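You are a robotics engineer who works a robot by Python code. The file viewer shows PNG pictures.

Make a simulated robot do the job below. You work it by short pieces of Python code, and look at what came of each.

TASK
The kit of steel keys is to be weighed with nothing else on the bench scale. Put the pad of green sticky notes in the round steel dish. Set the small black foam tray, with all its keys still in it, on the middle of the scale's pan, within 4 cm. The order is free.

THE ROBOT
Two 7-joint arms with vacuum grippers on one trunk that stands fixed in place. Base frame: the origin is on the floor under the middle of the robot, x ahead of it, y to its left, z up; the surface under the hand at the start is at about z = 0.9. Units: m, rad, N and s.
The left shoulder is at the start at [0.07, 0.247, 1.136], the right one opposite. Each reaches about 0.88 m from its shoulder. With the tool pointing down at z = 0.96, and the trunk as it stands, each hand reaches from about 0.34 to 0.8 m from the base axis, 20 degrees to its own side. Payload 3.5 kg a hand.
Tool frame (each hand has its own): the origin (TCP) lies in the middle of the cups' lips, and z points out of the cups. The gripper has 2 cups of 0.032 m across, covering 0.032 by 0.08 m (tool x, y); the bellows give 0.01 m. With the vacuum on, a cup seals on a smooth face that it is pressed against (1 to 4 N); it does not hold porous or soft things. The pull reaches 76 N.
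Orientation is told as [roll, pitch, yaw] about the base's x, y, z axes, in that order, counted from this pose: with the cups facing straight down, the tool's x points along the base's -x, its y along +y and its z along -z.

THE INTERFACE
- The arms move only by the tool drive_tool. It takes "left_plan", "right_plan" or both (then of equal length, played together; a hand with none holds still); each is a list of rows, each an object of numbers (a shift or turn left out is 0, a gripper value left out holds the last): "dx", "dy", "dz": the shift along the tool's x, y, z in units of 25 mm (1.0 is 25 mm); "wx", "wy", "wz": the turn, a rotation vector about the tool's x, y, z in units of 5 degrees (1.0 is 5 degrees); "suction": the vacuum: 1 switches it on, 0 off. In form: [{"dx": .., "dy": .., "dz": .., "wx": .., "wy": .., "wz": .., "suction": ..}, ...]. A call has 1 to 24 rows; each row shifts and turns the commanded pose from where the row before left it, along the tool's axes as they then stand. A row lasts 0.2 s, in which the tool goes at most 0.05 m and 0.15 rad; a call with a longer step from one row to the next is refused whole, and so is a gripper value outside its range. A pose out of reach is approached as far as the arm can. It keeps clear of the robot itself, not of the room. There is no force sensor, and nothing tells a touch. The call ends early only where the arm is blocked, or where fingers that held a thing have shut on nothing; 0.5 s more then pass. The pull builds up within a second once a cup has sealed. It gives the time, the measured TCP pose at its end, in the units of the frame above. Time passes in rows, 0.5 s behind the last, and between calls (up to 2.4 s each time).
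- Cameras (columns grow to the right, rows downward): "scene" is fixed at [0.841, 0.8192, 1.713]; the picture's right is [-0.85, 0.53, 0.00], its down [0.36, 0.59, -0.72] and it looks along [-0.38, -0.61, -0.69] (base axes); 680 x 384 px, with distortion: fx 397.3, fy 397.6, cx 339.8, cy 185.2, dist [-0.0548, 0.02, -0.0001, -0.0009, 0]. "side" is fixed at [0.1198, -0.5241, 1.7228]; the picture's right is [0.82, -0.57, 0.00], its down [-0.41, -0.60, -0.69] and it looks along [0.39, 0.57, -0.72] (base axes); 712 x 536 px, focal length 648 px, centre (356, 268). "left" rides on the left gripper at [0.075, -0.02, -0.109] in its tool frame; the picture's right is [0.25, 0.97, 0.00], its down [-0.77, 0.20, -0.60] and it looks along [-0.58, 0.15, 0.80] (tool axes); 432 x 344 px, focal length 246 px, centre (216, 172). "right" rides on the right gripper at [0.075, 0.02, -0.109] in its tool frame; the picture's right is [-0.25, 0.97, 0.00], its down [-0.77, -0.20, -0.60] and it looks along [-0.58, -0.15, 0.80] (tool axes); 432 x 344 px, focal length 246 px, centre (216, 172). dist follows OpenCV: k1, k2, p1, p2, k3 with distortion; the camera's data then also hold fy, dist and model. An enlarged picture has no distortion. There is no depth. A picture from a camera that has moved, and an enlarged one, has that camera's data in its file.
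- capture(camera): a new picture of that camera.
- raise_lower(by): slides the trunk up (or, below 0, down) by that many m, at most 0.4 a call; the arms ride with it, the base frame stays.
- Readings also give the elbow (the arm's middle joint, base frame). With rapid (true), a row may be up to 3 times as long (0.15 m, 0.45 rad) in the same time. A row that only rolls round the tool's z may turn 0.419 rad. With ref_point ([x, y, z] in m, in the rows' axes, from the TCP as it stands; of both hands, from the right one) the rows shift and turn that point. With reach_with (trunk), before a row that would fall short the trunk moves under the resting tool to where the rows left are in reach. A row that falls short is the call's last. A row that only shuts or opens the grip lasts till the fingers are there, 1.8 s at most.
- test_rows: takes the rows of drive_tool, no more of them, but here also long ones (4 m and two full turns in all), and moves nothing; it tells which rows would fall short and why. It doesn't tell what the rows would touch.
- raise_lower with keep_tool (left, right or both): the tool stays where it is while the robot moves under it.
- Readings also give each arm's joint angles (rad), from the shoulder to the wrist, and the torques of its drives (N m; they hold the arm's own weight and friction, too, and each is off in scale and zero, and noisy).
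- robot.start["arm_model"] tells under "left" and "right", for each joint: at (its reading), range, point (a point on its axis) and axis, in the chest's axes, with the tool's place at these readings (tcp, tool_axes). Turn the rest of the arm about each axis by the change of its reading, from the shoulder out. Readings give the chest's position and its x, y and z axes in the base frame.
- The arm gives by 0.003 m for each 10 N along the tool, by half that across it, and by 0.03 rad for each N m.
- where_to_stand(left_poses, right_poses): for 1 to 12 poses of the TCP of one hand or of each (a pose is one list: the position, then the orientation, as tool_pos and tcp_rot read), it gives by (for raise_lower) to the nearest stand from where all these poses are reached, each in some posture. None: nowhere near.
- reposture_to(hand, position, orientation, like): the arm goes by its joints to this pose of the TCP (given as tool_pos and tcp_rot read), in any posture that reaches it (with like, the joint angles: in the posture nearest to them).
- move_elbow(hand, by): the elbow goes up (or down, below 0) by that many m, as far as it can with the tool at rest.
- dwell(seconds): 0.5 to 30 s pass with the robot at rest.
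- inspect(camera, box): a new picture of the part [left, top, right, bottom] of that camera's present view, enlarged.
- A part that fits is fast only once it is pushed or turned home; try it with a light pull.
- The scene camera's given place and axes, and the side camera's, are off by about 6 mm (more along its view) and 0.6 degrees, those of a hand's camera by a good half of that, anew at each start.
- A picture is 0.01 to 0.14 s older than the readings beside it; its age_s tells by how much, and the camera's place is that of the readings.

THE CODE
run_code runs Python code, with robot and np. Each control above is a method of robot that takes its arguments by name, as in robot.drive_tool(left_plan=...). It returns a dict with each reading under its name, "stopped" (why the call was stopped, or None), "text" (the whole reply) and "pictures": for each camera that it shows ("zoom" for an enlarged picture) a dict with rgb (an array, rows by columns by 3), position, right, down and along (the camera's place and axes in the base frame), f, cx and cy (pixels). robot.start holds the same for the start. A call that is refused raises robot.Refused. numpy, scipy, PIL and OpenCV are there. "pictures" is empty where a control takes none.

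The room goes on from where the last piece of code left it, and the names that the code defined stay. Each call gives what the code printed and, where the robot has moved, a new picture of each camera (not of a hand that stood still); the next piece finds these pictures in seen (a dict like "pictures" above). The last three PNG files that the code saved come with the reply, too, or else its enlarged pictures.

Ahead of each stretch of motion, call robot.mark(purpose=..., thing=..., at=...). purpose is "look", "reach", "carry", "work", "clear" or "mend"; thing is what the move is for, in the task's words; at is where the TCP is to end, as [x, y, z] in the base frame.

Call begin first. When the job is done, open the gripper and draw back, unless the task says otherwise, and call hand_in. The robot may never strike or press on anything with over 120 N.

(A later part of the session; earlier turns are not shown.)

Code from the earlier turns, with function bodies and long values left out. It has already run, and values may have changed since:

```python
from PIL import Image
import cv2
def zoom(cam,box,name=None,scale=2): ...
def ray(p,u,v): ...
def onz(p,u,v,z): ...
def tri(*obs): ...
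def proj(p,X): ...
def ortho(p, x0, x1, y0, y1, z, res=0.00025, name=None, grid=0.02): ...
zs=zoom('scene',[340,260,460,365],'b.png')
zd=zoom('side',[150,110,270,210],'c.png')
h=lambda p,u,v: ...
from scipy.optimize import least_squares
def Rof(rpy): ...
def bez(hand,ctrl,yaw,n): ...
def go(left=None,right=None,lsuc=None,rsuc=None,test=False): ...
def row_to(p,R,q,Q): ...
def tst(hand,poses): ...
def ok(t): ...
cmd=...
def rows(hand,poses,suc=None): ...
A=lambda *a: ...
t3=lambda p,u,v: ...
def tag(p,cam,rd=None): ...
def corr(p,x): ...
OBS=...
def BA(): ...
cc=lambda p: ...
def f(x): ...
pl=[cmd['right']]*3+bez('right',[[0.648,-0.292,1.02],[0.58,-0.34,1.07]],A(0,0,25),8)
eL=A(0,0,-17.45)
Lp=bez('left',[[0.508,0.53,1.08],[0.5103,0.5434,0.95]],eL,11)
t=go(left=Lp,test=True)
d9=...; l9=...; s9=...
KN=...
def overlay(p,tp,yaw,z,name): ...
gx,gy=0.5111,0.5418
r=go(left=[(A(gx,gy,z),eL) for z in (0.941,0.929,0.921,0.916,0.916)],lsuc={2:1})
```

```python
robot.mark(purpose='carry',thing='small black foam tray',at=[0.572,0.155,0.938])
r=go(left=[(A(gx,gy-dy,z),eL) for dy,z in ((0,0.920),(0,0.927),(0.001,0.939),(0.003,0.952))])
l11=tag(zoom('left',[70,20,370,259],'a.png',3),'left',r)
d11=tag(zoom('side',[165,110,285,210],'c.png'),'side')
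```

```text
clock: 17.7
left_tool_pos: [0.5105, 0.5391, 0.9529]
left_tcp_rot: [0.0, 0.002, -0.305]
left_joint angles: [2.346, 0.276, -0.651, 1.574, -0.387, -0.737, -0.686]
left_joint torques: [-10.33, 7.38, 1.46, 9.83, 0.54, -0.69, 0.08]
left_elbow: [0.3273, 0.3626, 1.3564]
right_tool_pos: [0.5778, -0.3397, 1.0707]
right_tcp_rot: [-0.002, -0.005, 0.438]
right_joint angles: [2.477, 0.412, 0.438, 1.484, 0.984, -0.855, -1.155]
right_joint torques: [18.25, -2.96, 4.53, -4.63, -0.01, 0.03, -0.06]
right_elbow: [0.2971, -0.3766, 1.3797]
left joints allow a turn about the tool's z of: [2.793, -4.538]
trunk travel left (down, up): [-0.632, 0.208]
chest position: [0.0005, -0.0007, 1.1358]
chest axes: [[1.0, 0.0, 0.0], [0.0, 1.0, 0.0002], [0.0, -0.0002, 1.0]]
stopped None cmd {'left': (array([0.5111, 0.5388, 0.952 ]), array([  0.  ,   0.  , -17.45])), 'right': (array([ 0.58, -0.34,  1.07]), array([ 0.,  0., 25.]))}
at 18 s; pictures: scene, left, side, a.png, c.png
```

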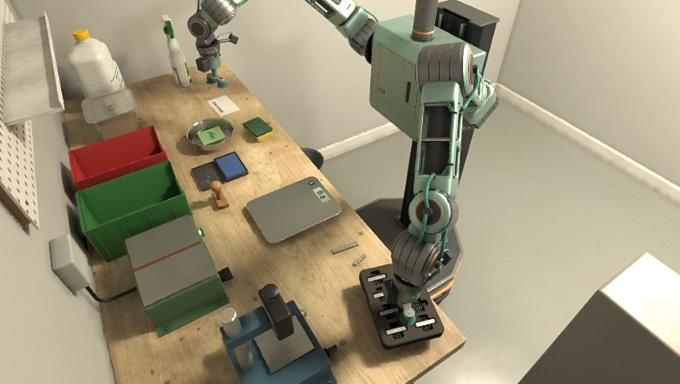

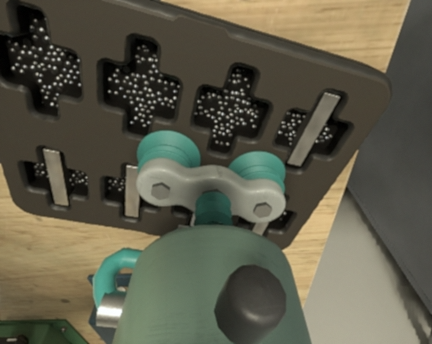

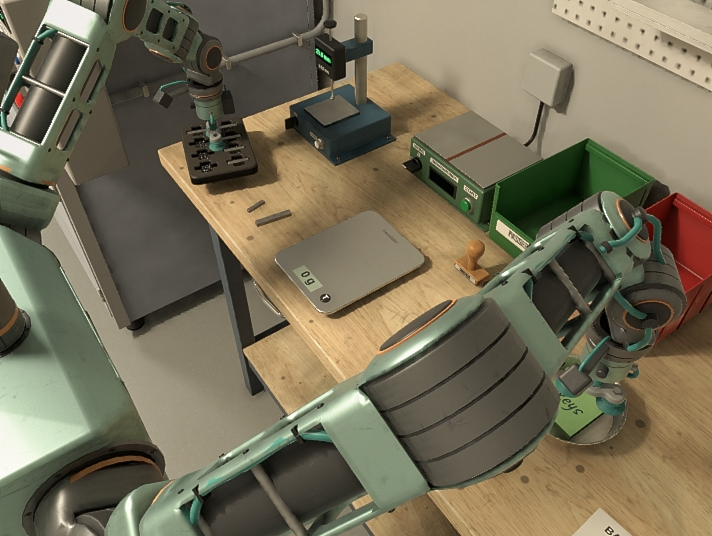

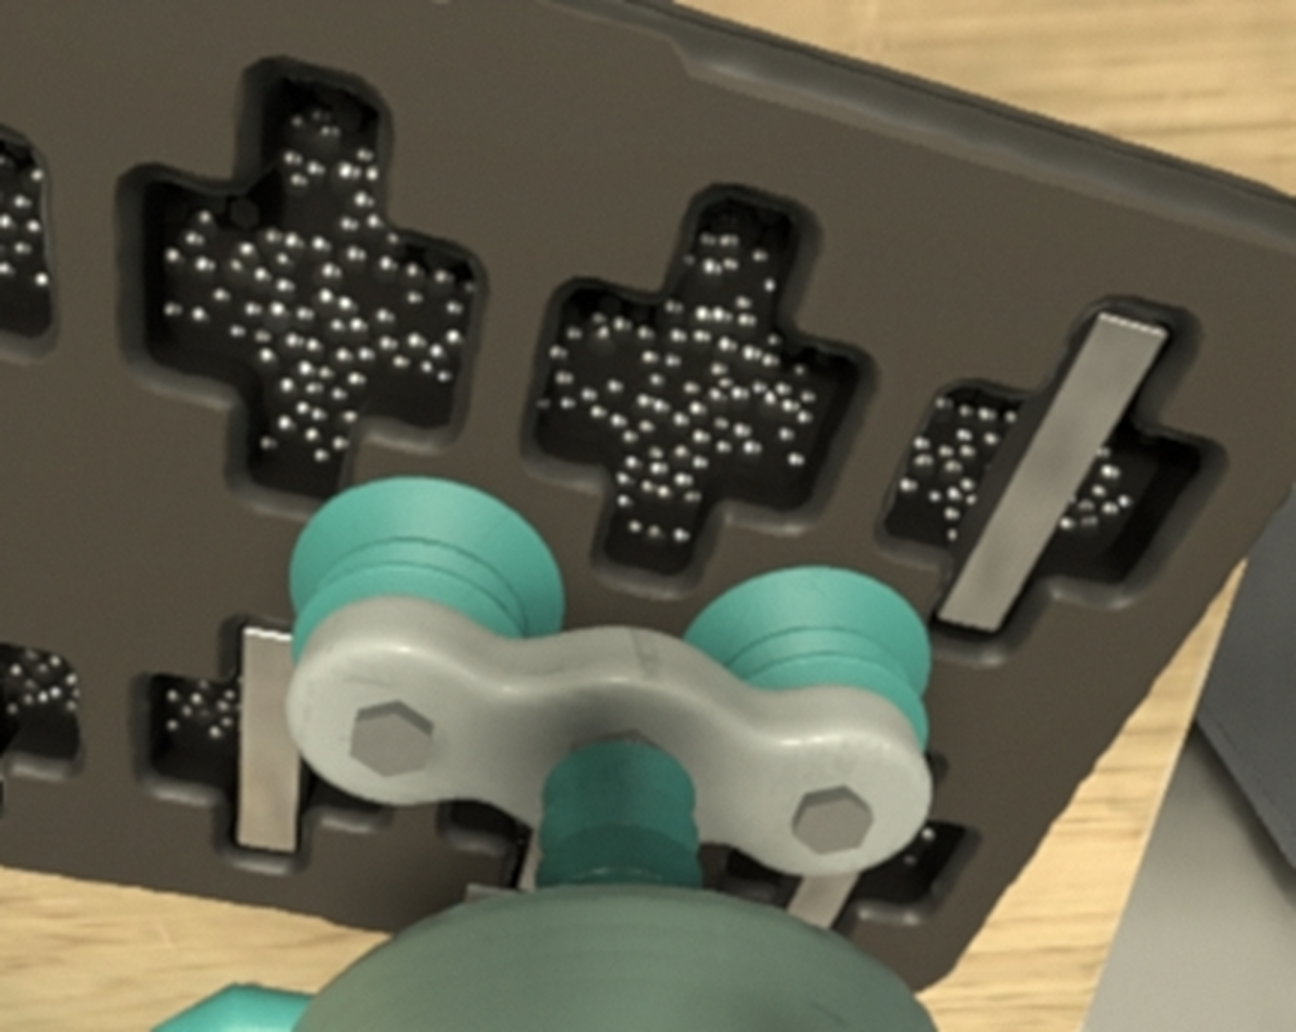

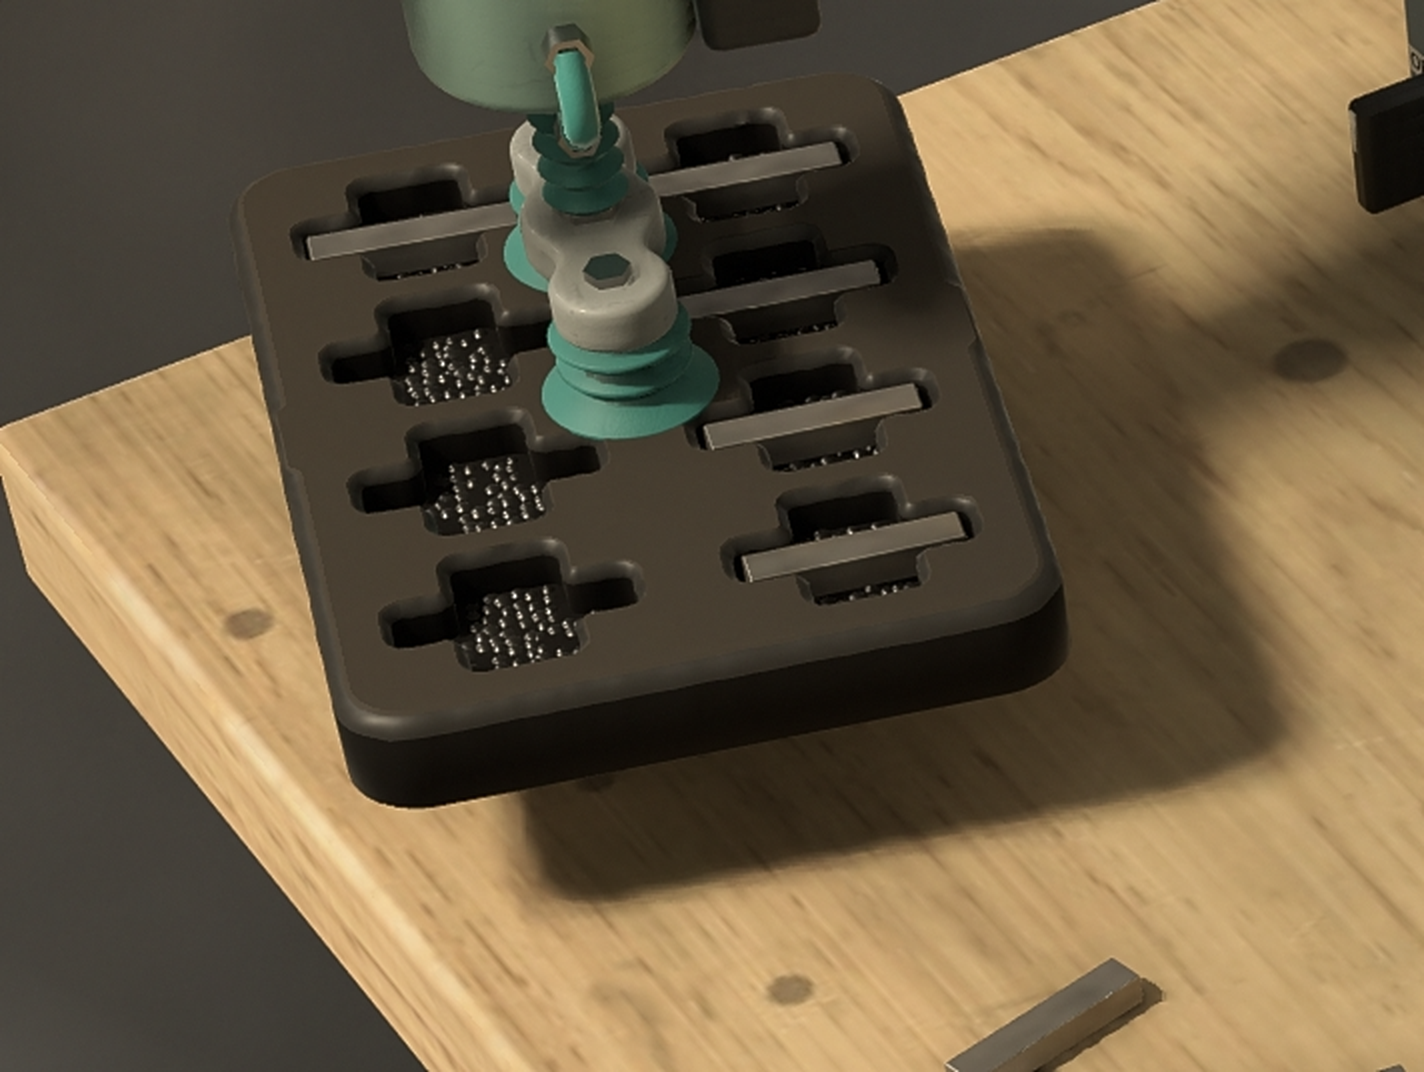

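```python
e0=A(0,0,0)
Lp=bez('left',[[0.512,0.52,1.0],[0.54,0.35,0.99],[0.572,0.158,1.01],[0.572,0.1545,0.950]],e0,17)[:-1]+[(A(0.572,0.1545,z),e0) for z in (0.946,0.941,0.938,0.9365)]
for p,w in Lp: print(p,w)
t=go(left=Lp,test=True)
if ok(t['text']):
    robot.mark(purpose='carry',thing='small black foam tray',at=[0.572,0.1545,0.937])
    r=go(left=Lp)
    s12=tag(zoom('scene',[235,165,355,255],'b.png'),'scene')
    d12=tag(zoom('side',[265,195,440,325],'c.png'),'side')
```

```text
[0.5112 0.5373 0.9552] [  0.       0.     -17.3014]
[0.512  0.5304 0.963 ] [  0.       0.     -16.8608]
[0.514  0.5158 0.9714] [  0.       0.     -16.1431]
[0.5172 0.4941 0.9784] [  0.       0.     -15.1729]
[0.5214 0.4667 0.9838] [  0.      0.    -13.983]
[0.5265 0.4349 0.9877] [  0.       0.     -12.6141]
[0.5321 0.3998 0.9905] [  0.       0.     -11.1127]
[0.5381 0.3628 0.9922] [ 0.    0.   -9.53]
[0.5443 0.3251 0.9928] [ 0.    0.   -7.92]
[0.5504 0.288  0.9923] [ 0.      0.     -6.3373]
[0.5561 0.2529 0.9904] [ 0.      0.     -4.8359]
[0.5614 0.221  0.9869] [ 0.     0.    -3.467]
[0.5658 0.1937 0.9814] [ 0.      0.     -2.2771]
[0.5693 0.1724 0.9734] [ 0.      0.     -1.3069]
[0.5713 0.1593 0.9629] [ 0.      0.     -0.5892]
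[0.572  0.155  0.9535] [ 0.      0.     -0.1486]
[0.572  0.1545 0.946 ] [0. 0. 0.]
[0.572  0.1545 0.941 ] [0. 0. 0.]
[0.572  0.1545 0.938 ] [0. 0. 0.]
[0.572  0.1545 0.9365] [0. 0. 0.]
every row is in reach
clock: 21.9
left_tool_pos: [0.5714, 0.1554, 0.9373]
left_tcp_rot: [0.002, 0.002, -0.003]
left_joint angles: [2.368, -0.208, 0.014, 1.667, -0.178, -0.684, 0.264]
left_joint torques: [-14.16, -0.6, 2.23, 12.9, -0.36, -1.31, -0.02]
left_elbow: [0.3343, 0.1728, 1.3646]
right_tool_pos: [0.5778, -0.3399, 1.0707]
right_tcp_rot: [-0.002, -0.005, 0.438]
right_joint angles: [2.477, 0.412, 0.438, 1.484, 0.984, -0.853, -1.155]
right_joint torques: [17.9, -3.04, 4.69, -4.73, 0.07, 0.01, -0.05]
right_elbow: [0.2971, -0.3766, 1.3797]
left joints allow a turn about the tool's z of: [0.698, -3.316]
trunk travel left (down, up): [-0.632, 0.208]
chest position: [0.0005, -0.0008, 1.1359]
chest axes: [[1.0, -0.0001, 0.0], [0.0001, 1.0, 0.0003], [0.0, -0.0003, 1.0]]
stopped None cmd {'left': (array([0.572 , 0.1545, 0.9365]), array([0., 0., 0.])), 'right': (array([ 0.58, -0.34,  1.07]), array([ 0.,  0., 25.]))}
at 22 s; pictures: scene, left, side, b.png, c.png
```

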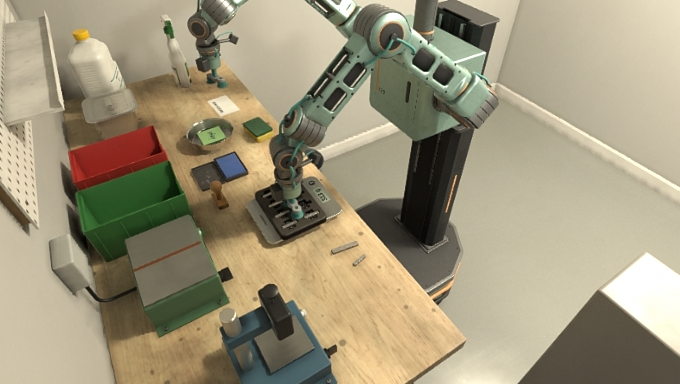

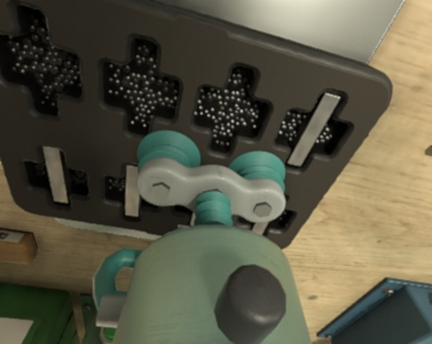

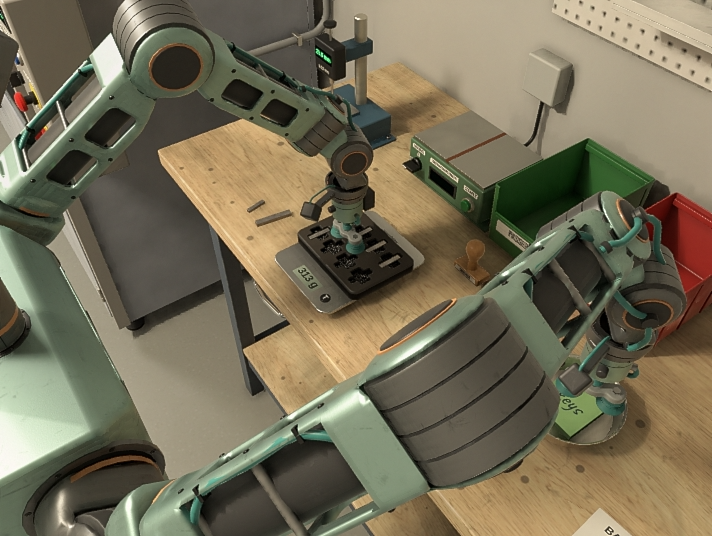

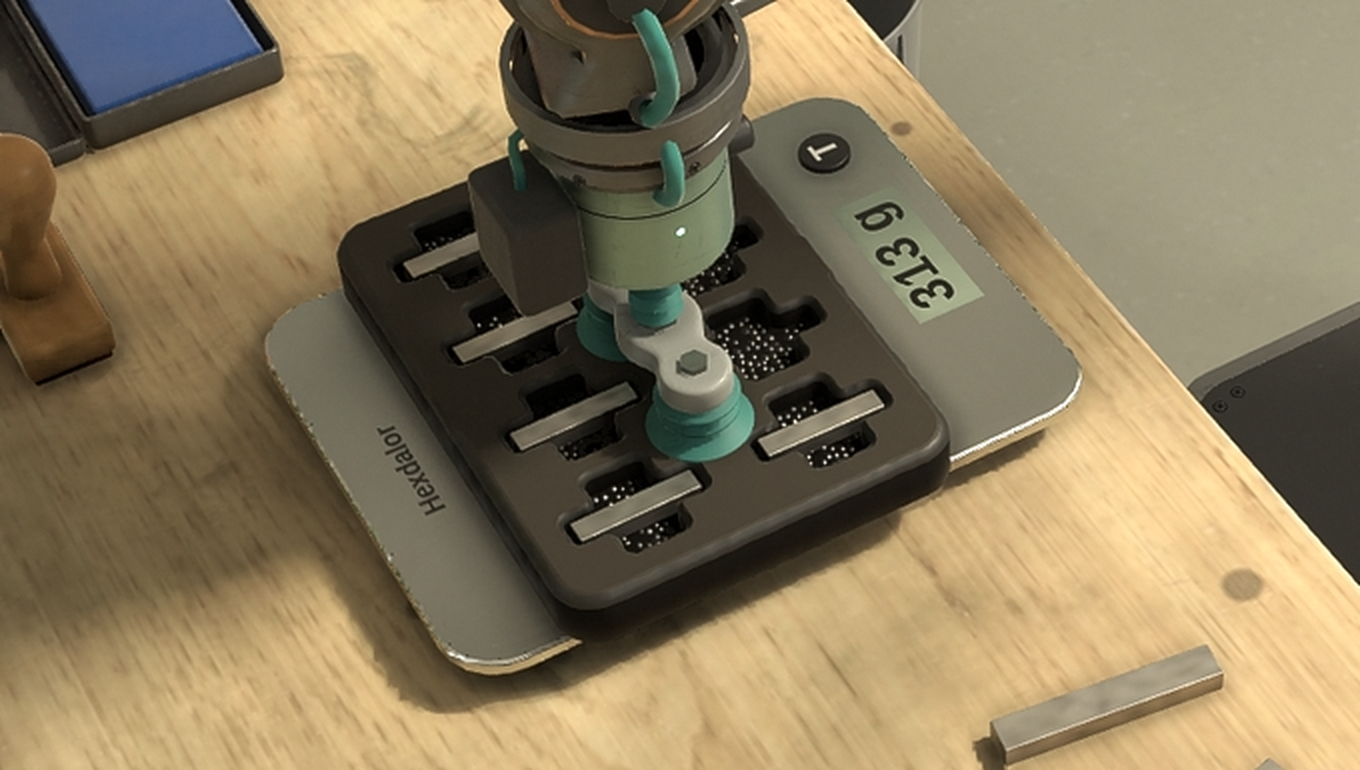

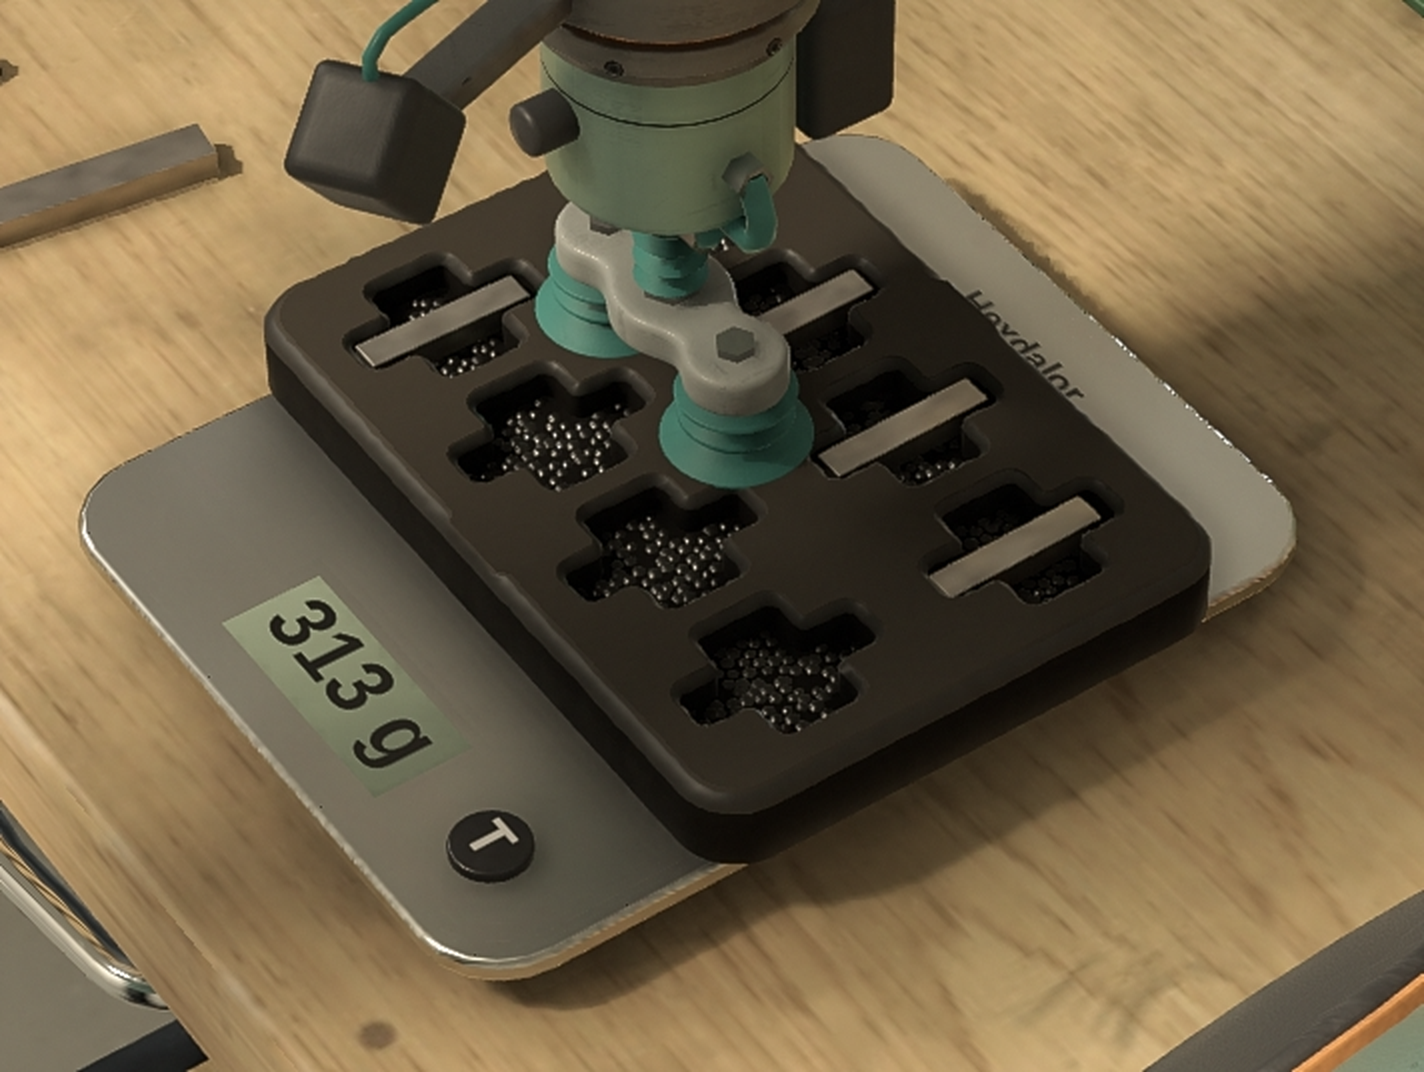

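```python
robot.mark(purpose='clear',thing='small black foam tray',at=[0.50,0.30,1.10])
pl=[cmd['left']]*3+bez('left',[[0.572,0.1545,1.06],[0.50,0.30,1.10]],e0,10)
r=go(left=pl,lsuc={0:0})
s13=tag(zoom('scene',[235,165,355,255]),'scene')
d13=tag(zoom('side',[265,195,440,325],'a.png'),'side')
ortho(cc(d13),0.43,0.70,0.0,0.27,0.938,res=0.0003,name='b.png')
zoom('scene',[160,100,280,170],'c.png',1);
```

```text
clock: 25.3
left_tool_pos: [0.4992, 0.3009, 1.0986]
left_tcp_rot: [0.0, 0.002, -0.003]
left_joint angles: [2.787, -0.072, -0.271, 1.871, -0.265, -0.929, -0.019]
left_joint torques: [12.75, -0.77, -1.25, -6.92, 0.07, -0.15, -0.03]
left_elbow: [0.2232, 0.228, 1.4604]
right_tool_pos: [0.5779, -0.3395, 1.0707]
right_tcp_rot: [-0.002, -0.005, 0.438]
right_joint angles: [2.477, 0.412, 0.438, 1.484, 0.984, -0.855, -1.157]
right_joint torques: [18.26, -3.04, 4.83, -4.87, 0.06, 0.02, -0.05]
right_elbow: [0.2985, -0.3769, 1.3812]
left joints allow a turn about the tool's z of: [2.443, -3.491]
trunk travel left (down, up): [-0.632, 0.208]
chest position: [0.0, 0.0, 1.135]
chest axes: [[1.0, 0.0, -0.0001], [0.0, 1.0, 0.0], [0.0001, 0.0, 1.0]]
stopped None cmd {'left': (array([0.5, 0.3, 1.1]), array([0., 0., 0.])), 'right': (array([ 0.58, -0.34,  1.07]), array([ 0.,  0., 25.]))}
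at 25 s; pictures: scene, left, side, a.png, b.png, c.png
```

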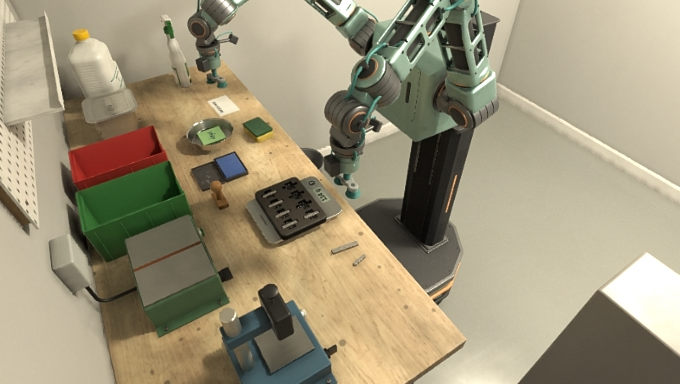

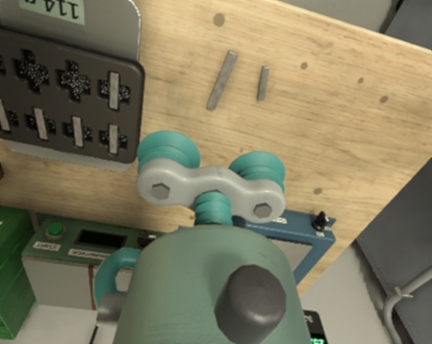

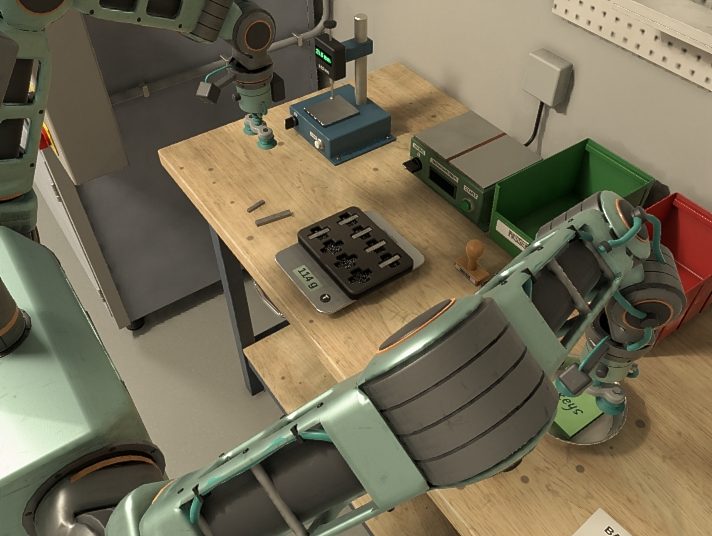

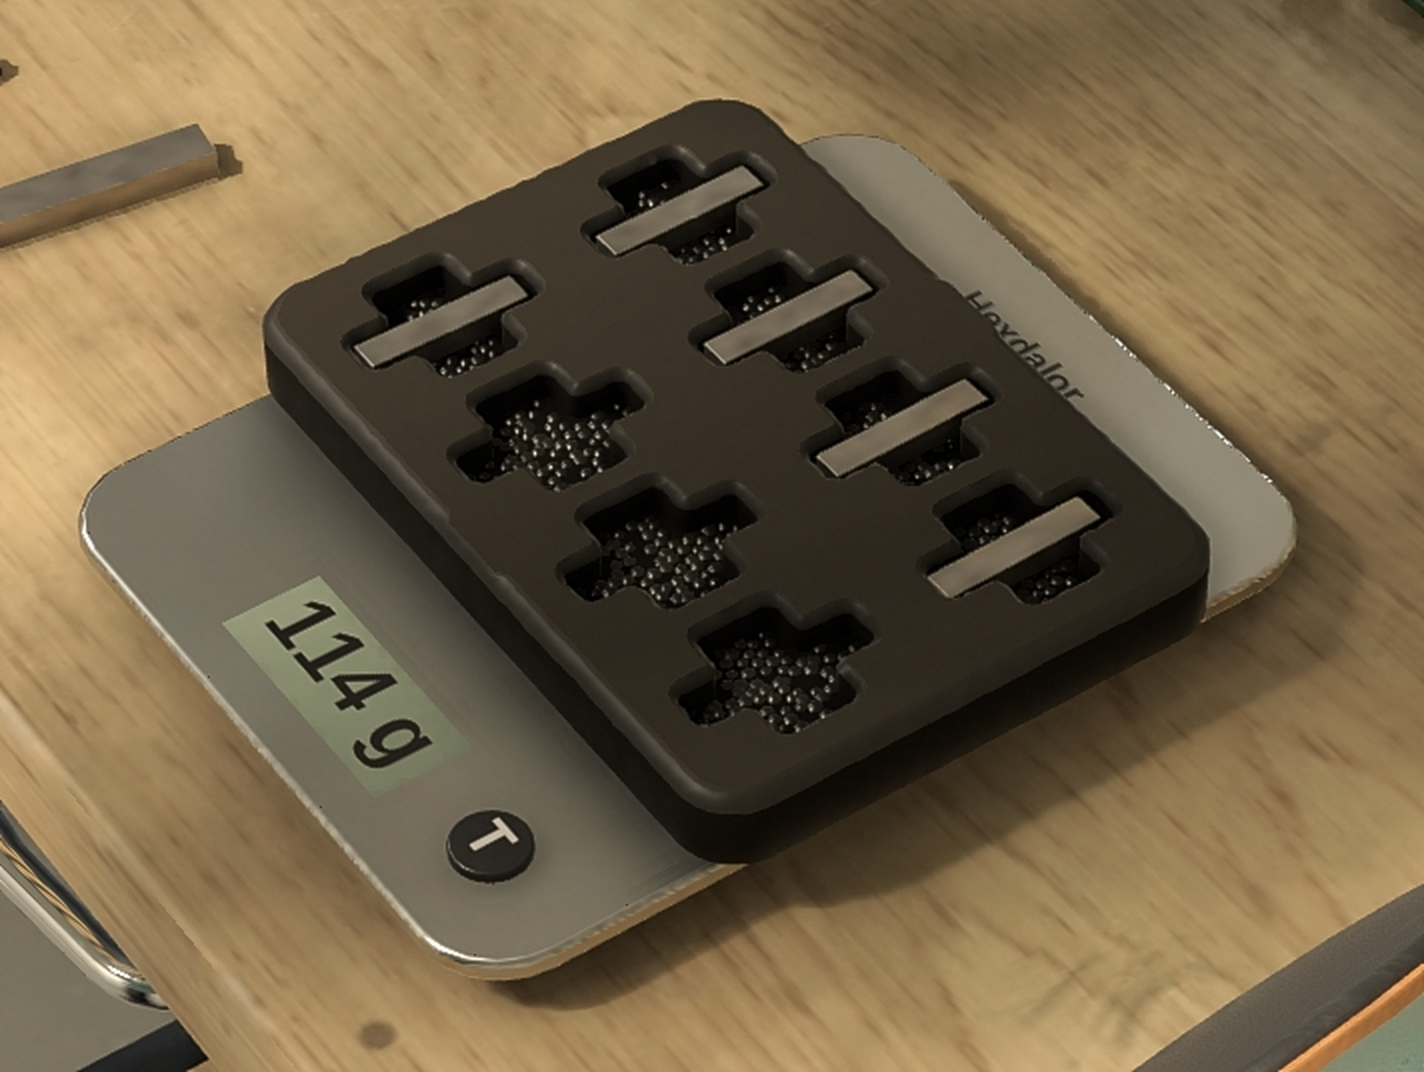

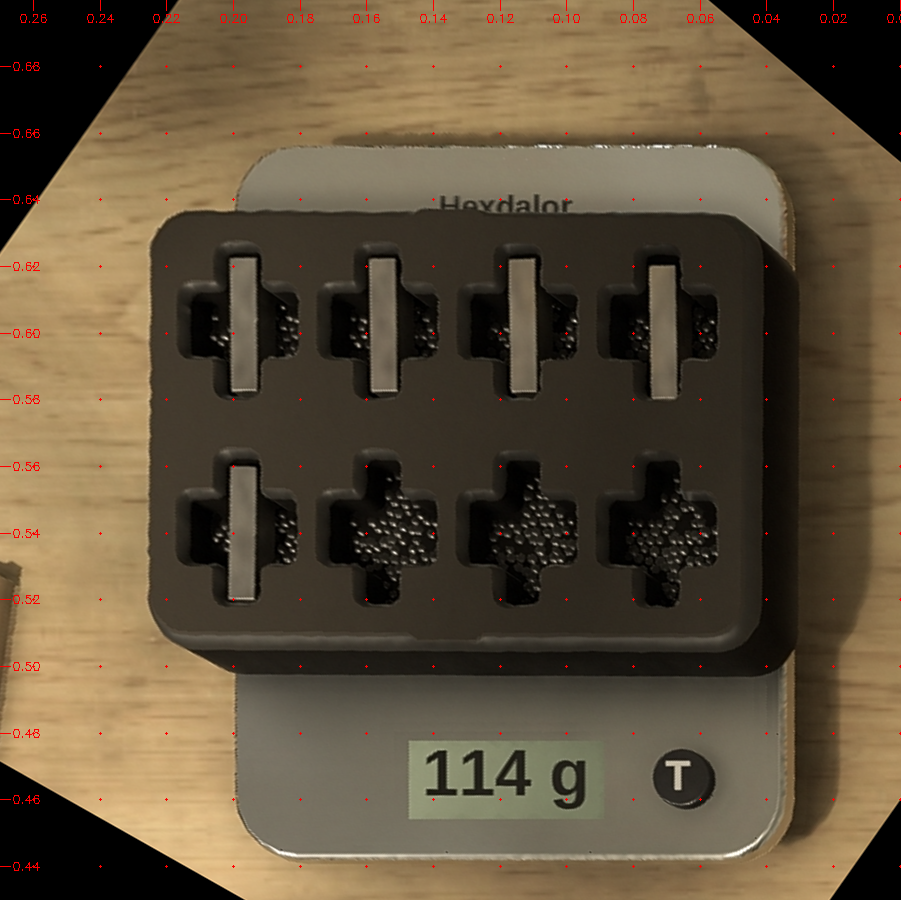

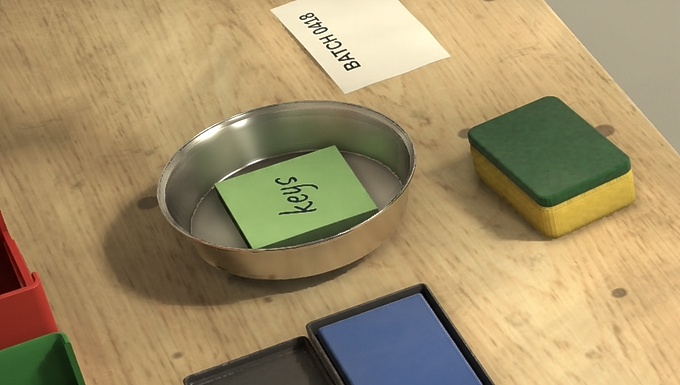

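Request:
hand_in()

```text
Handed in.
```

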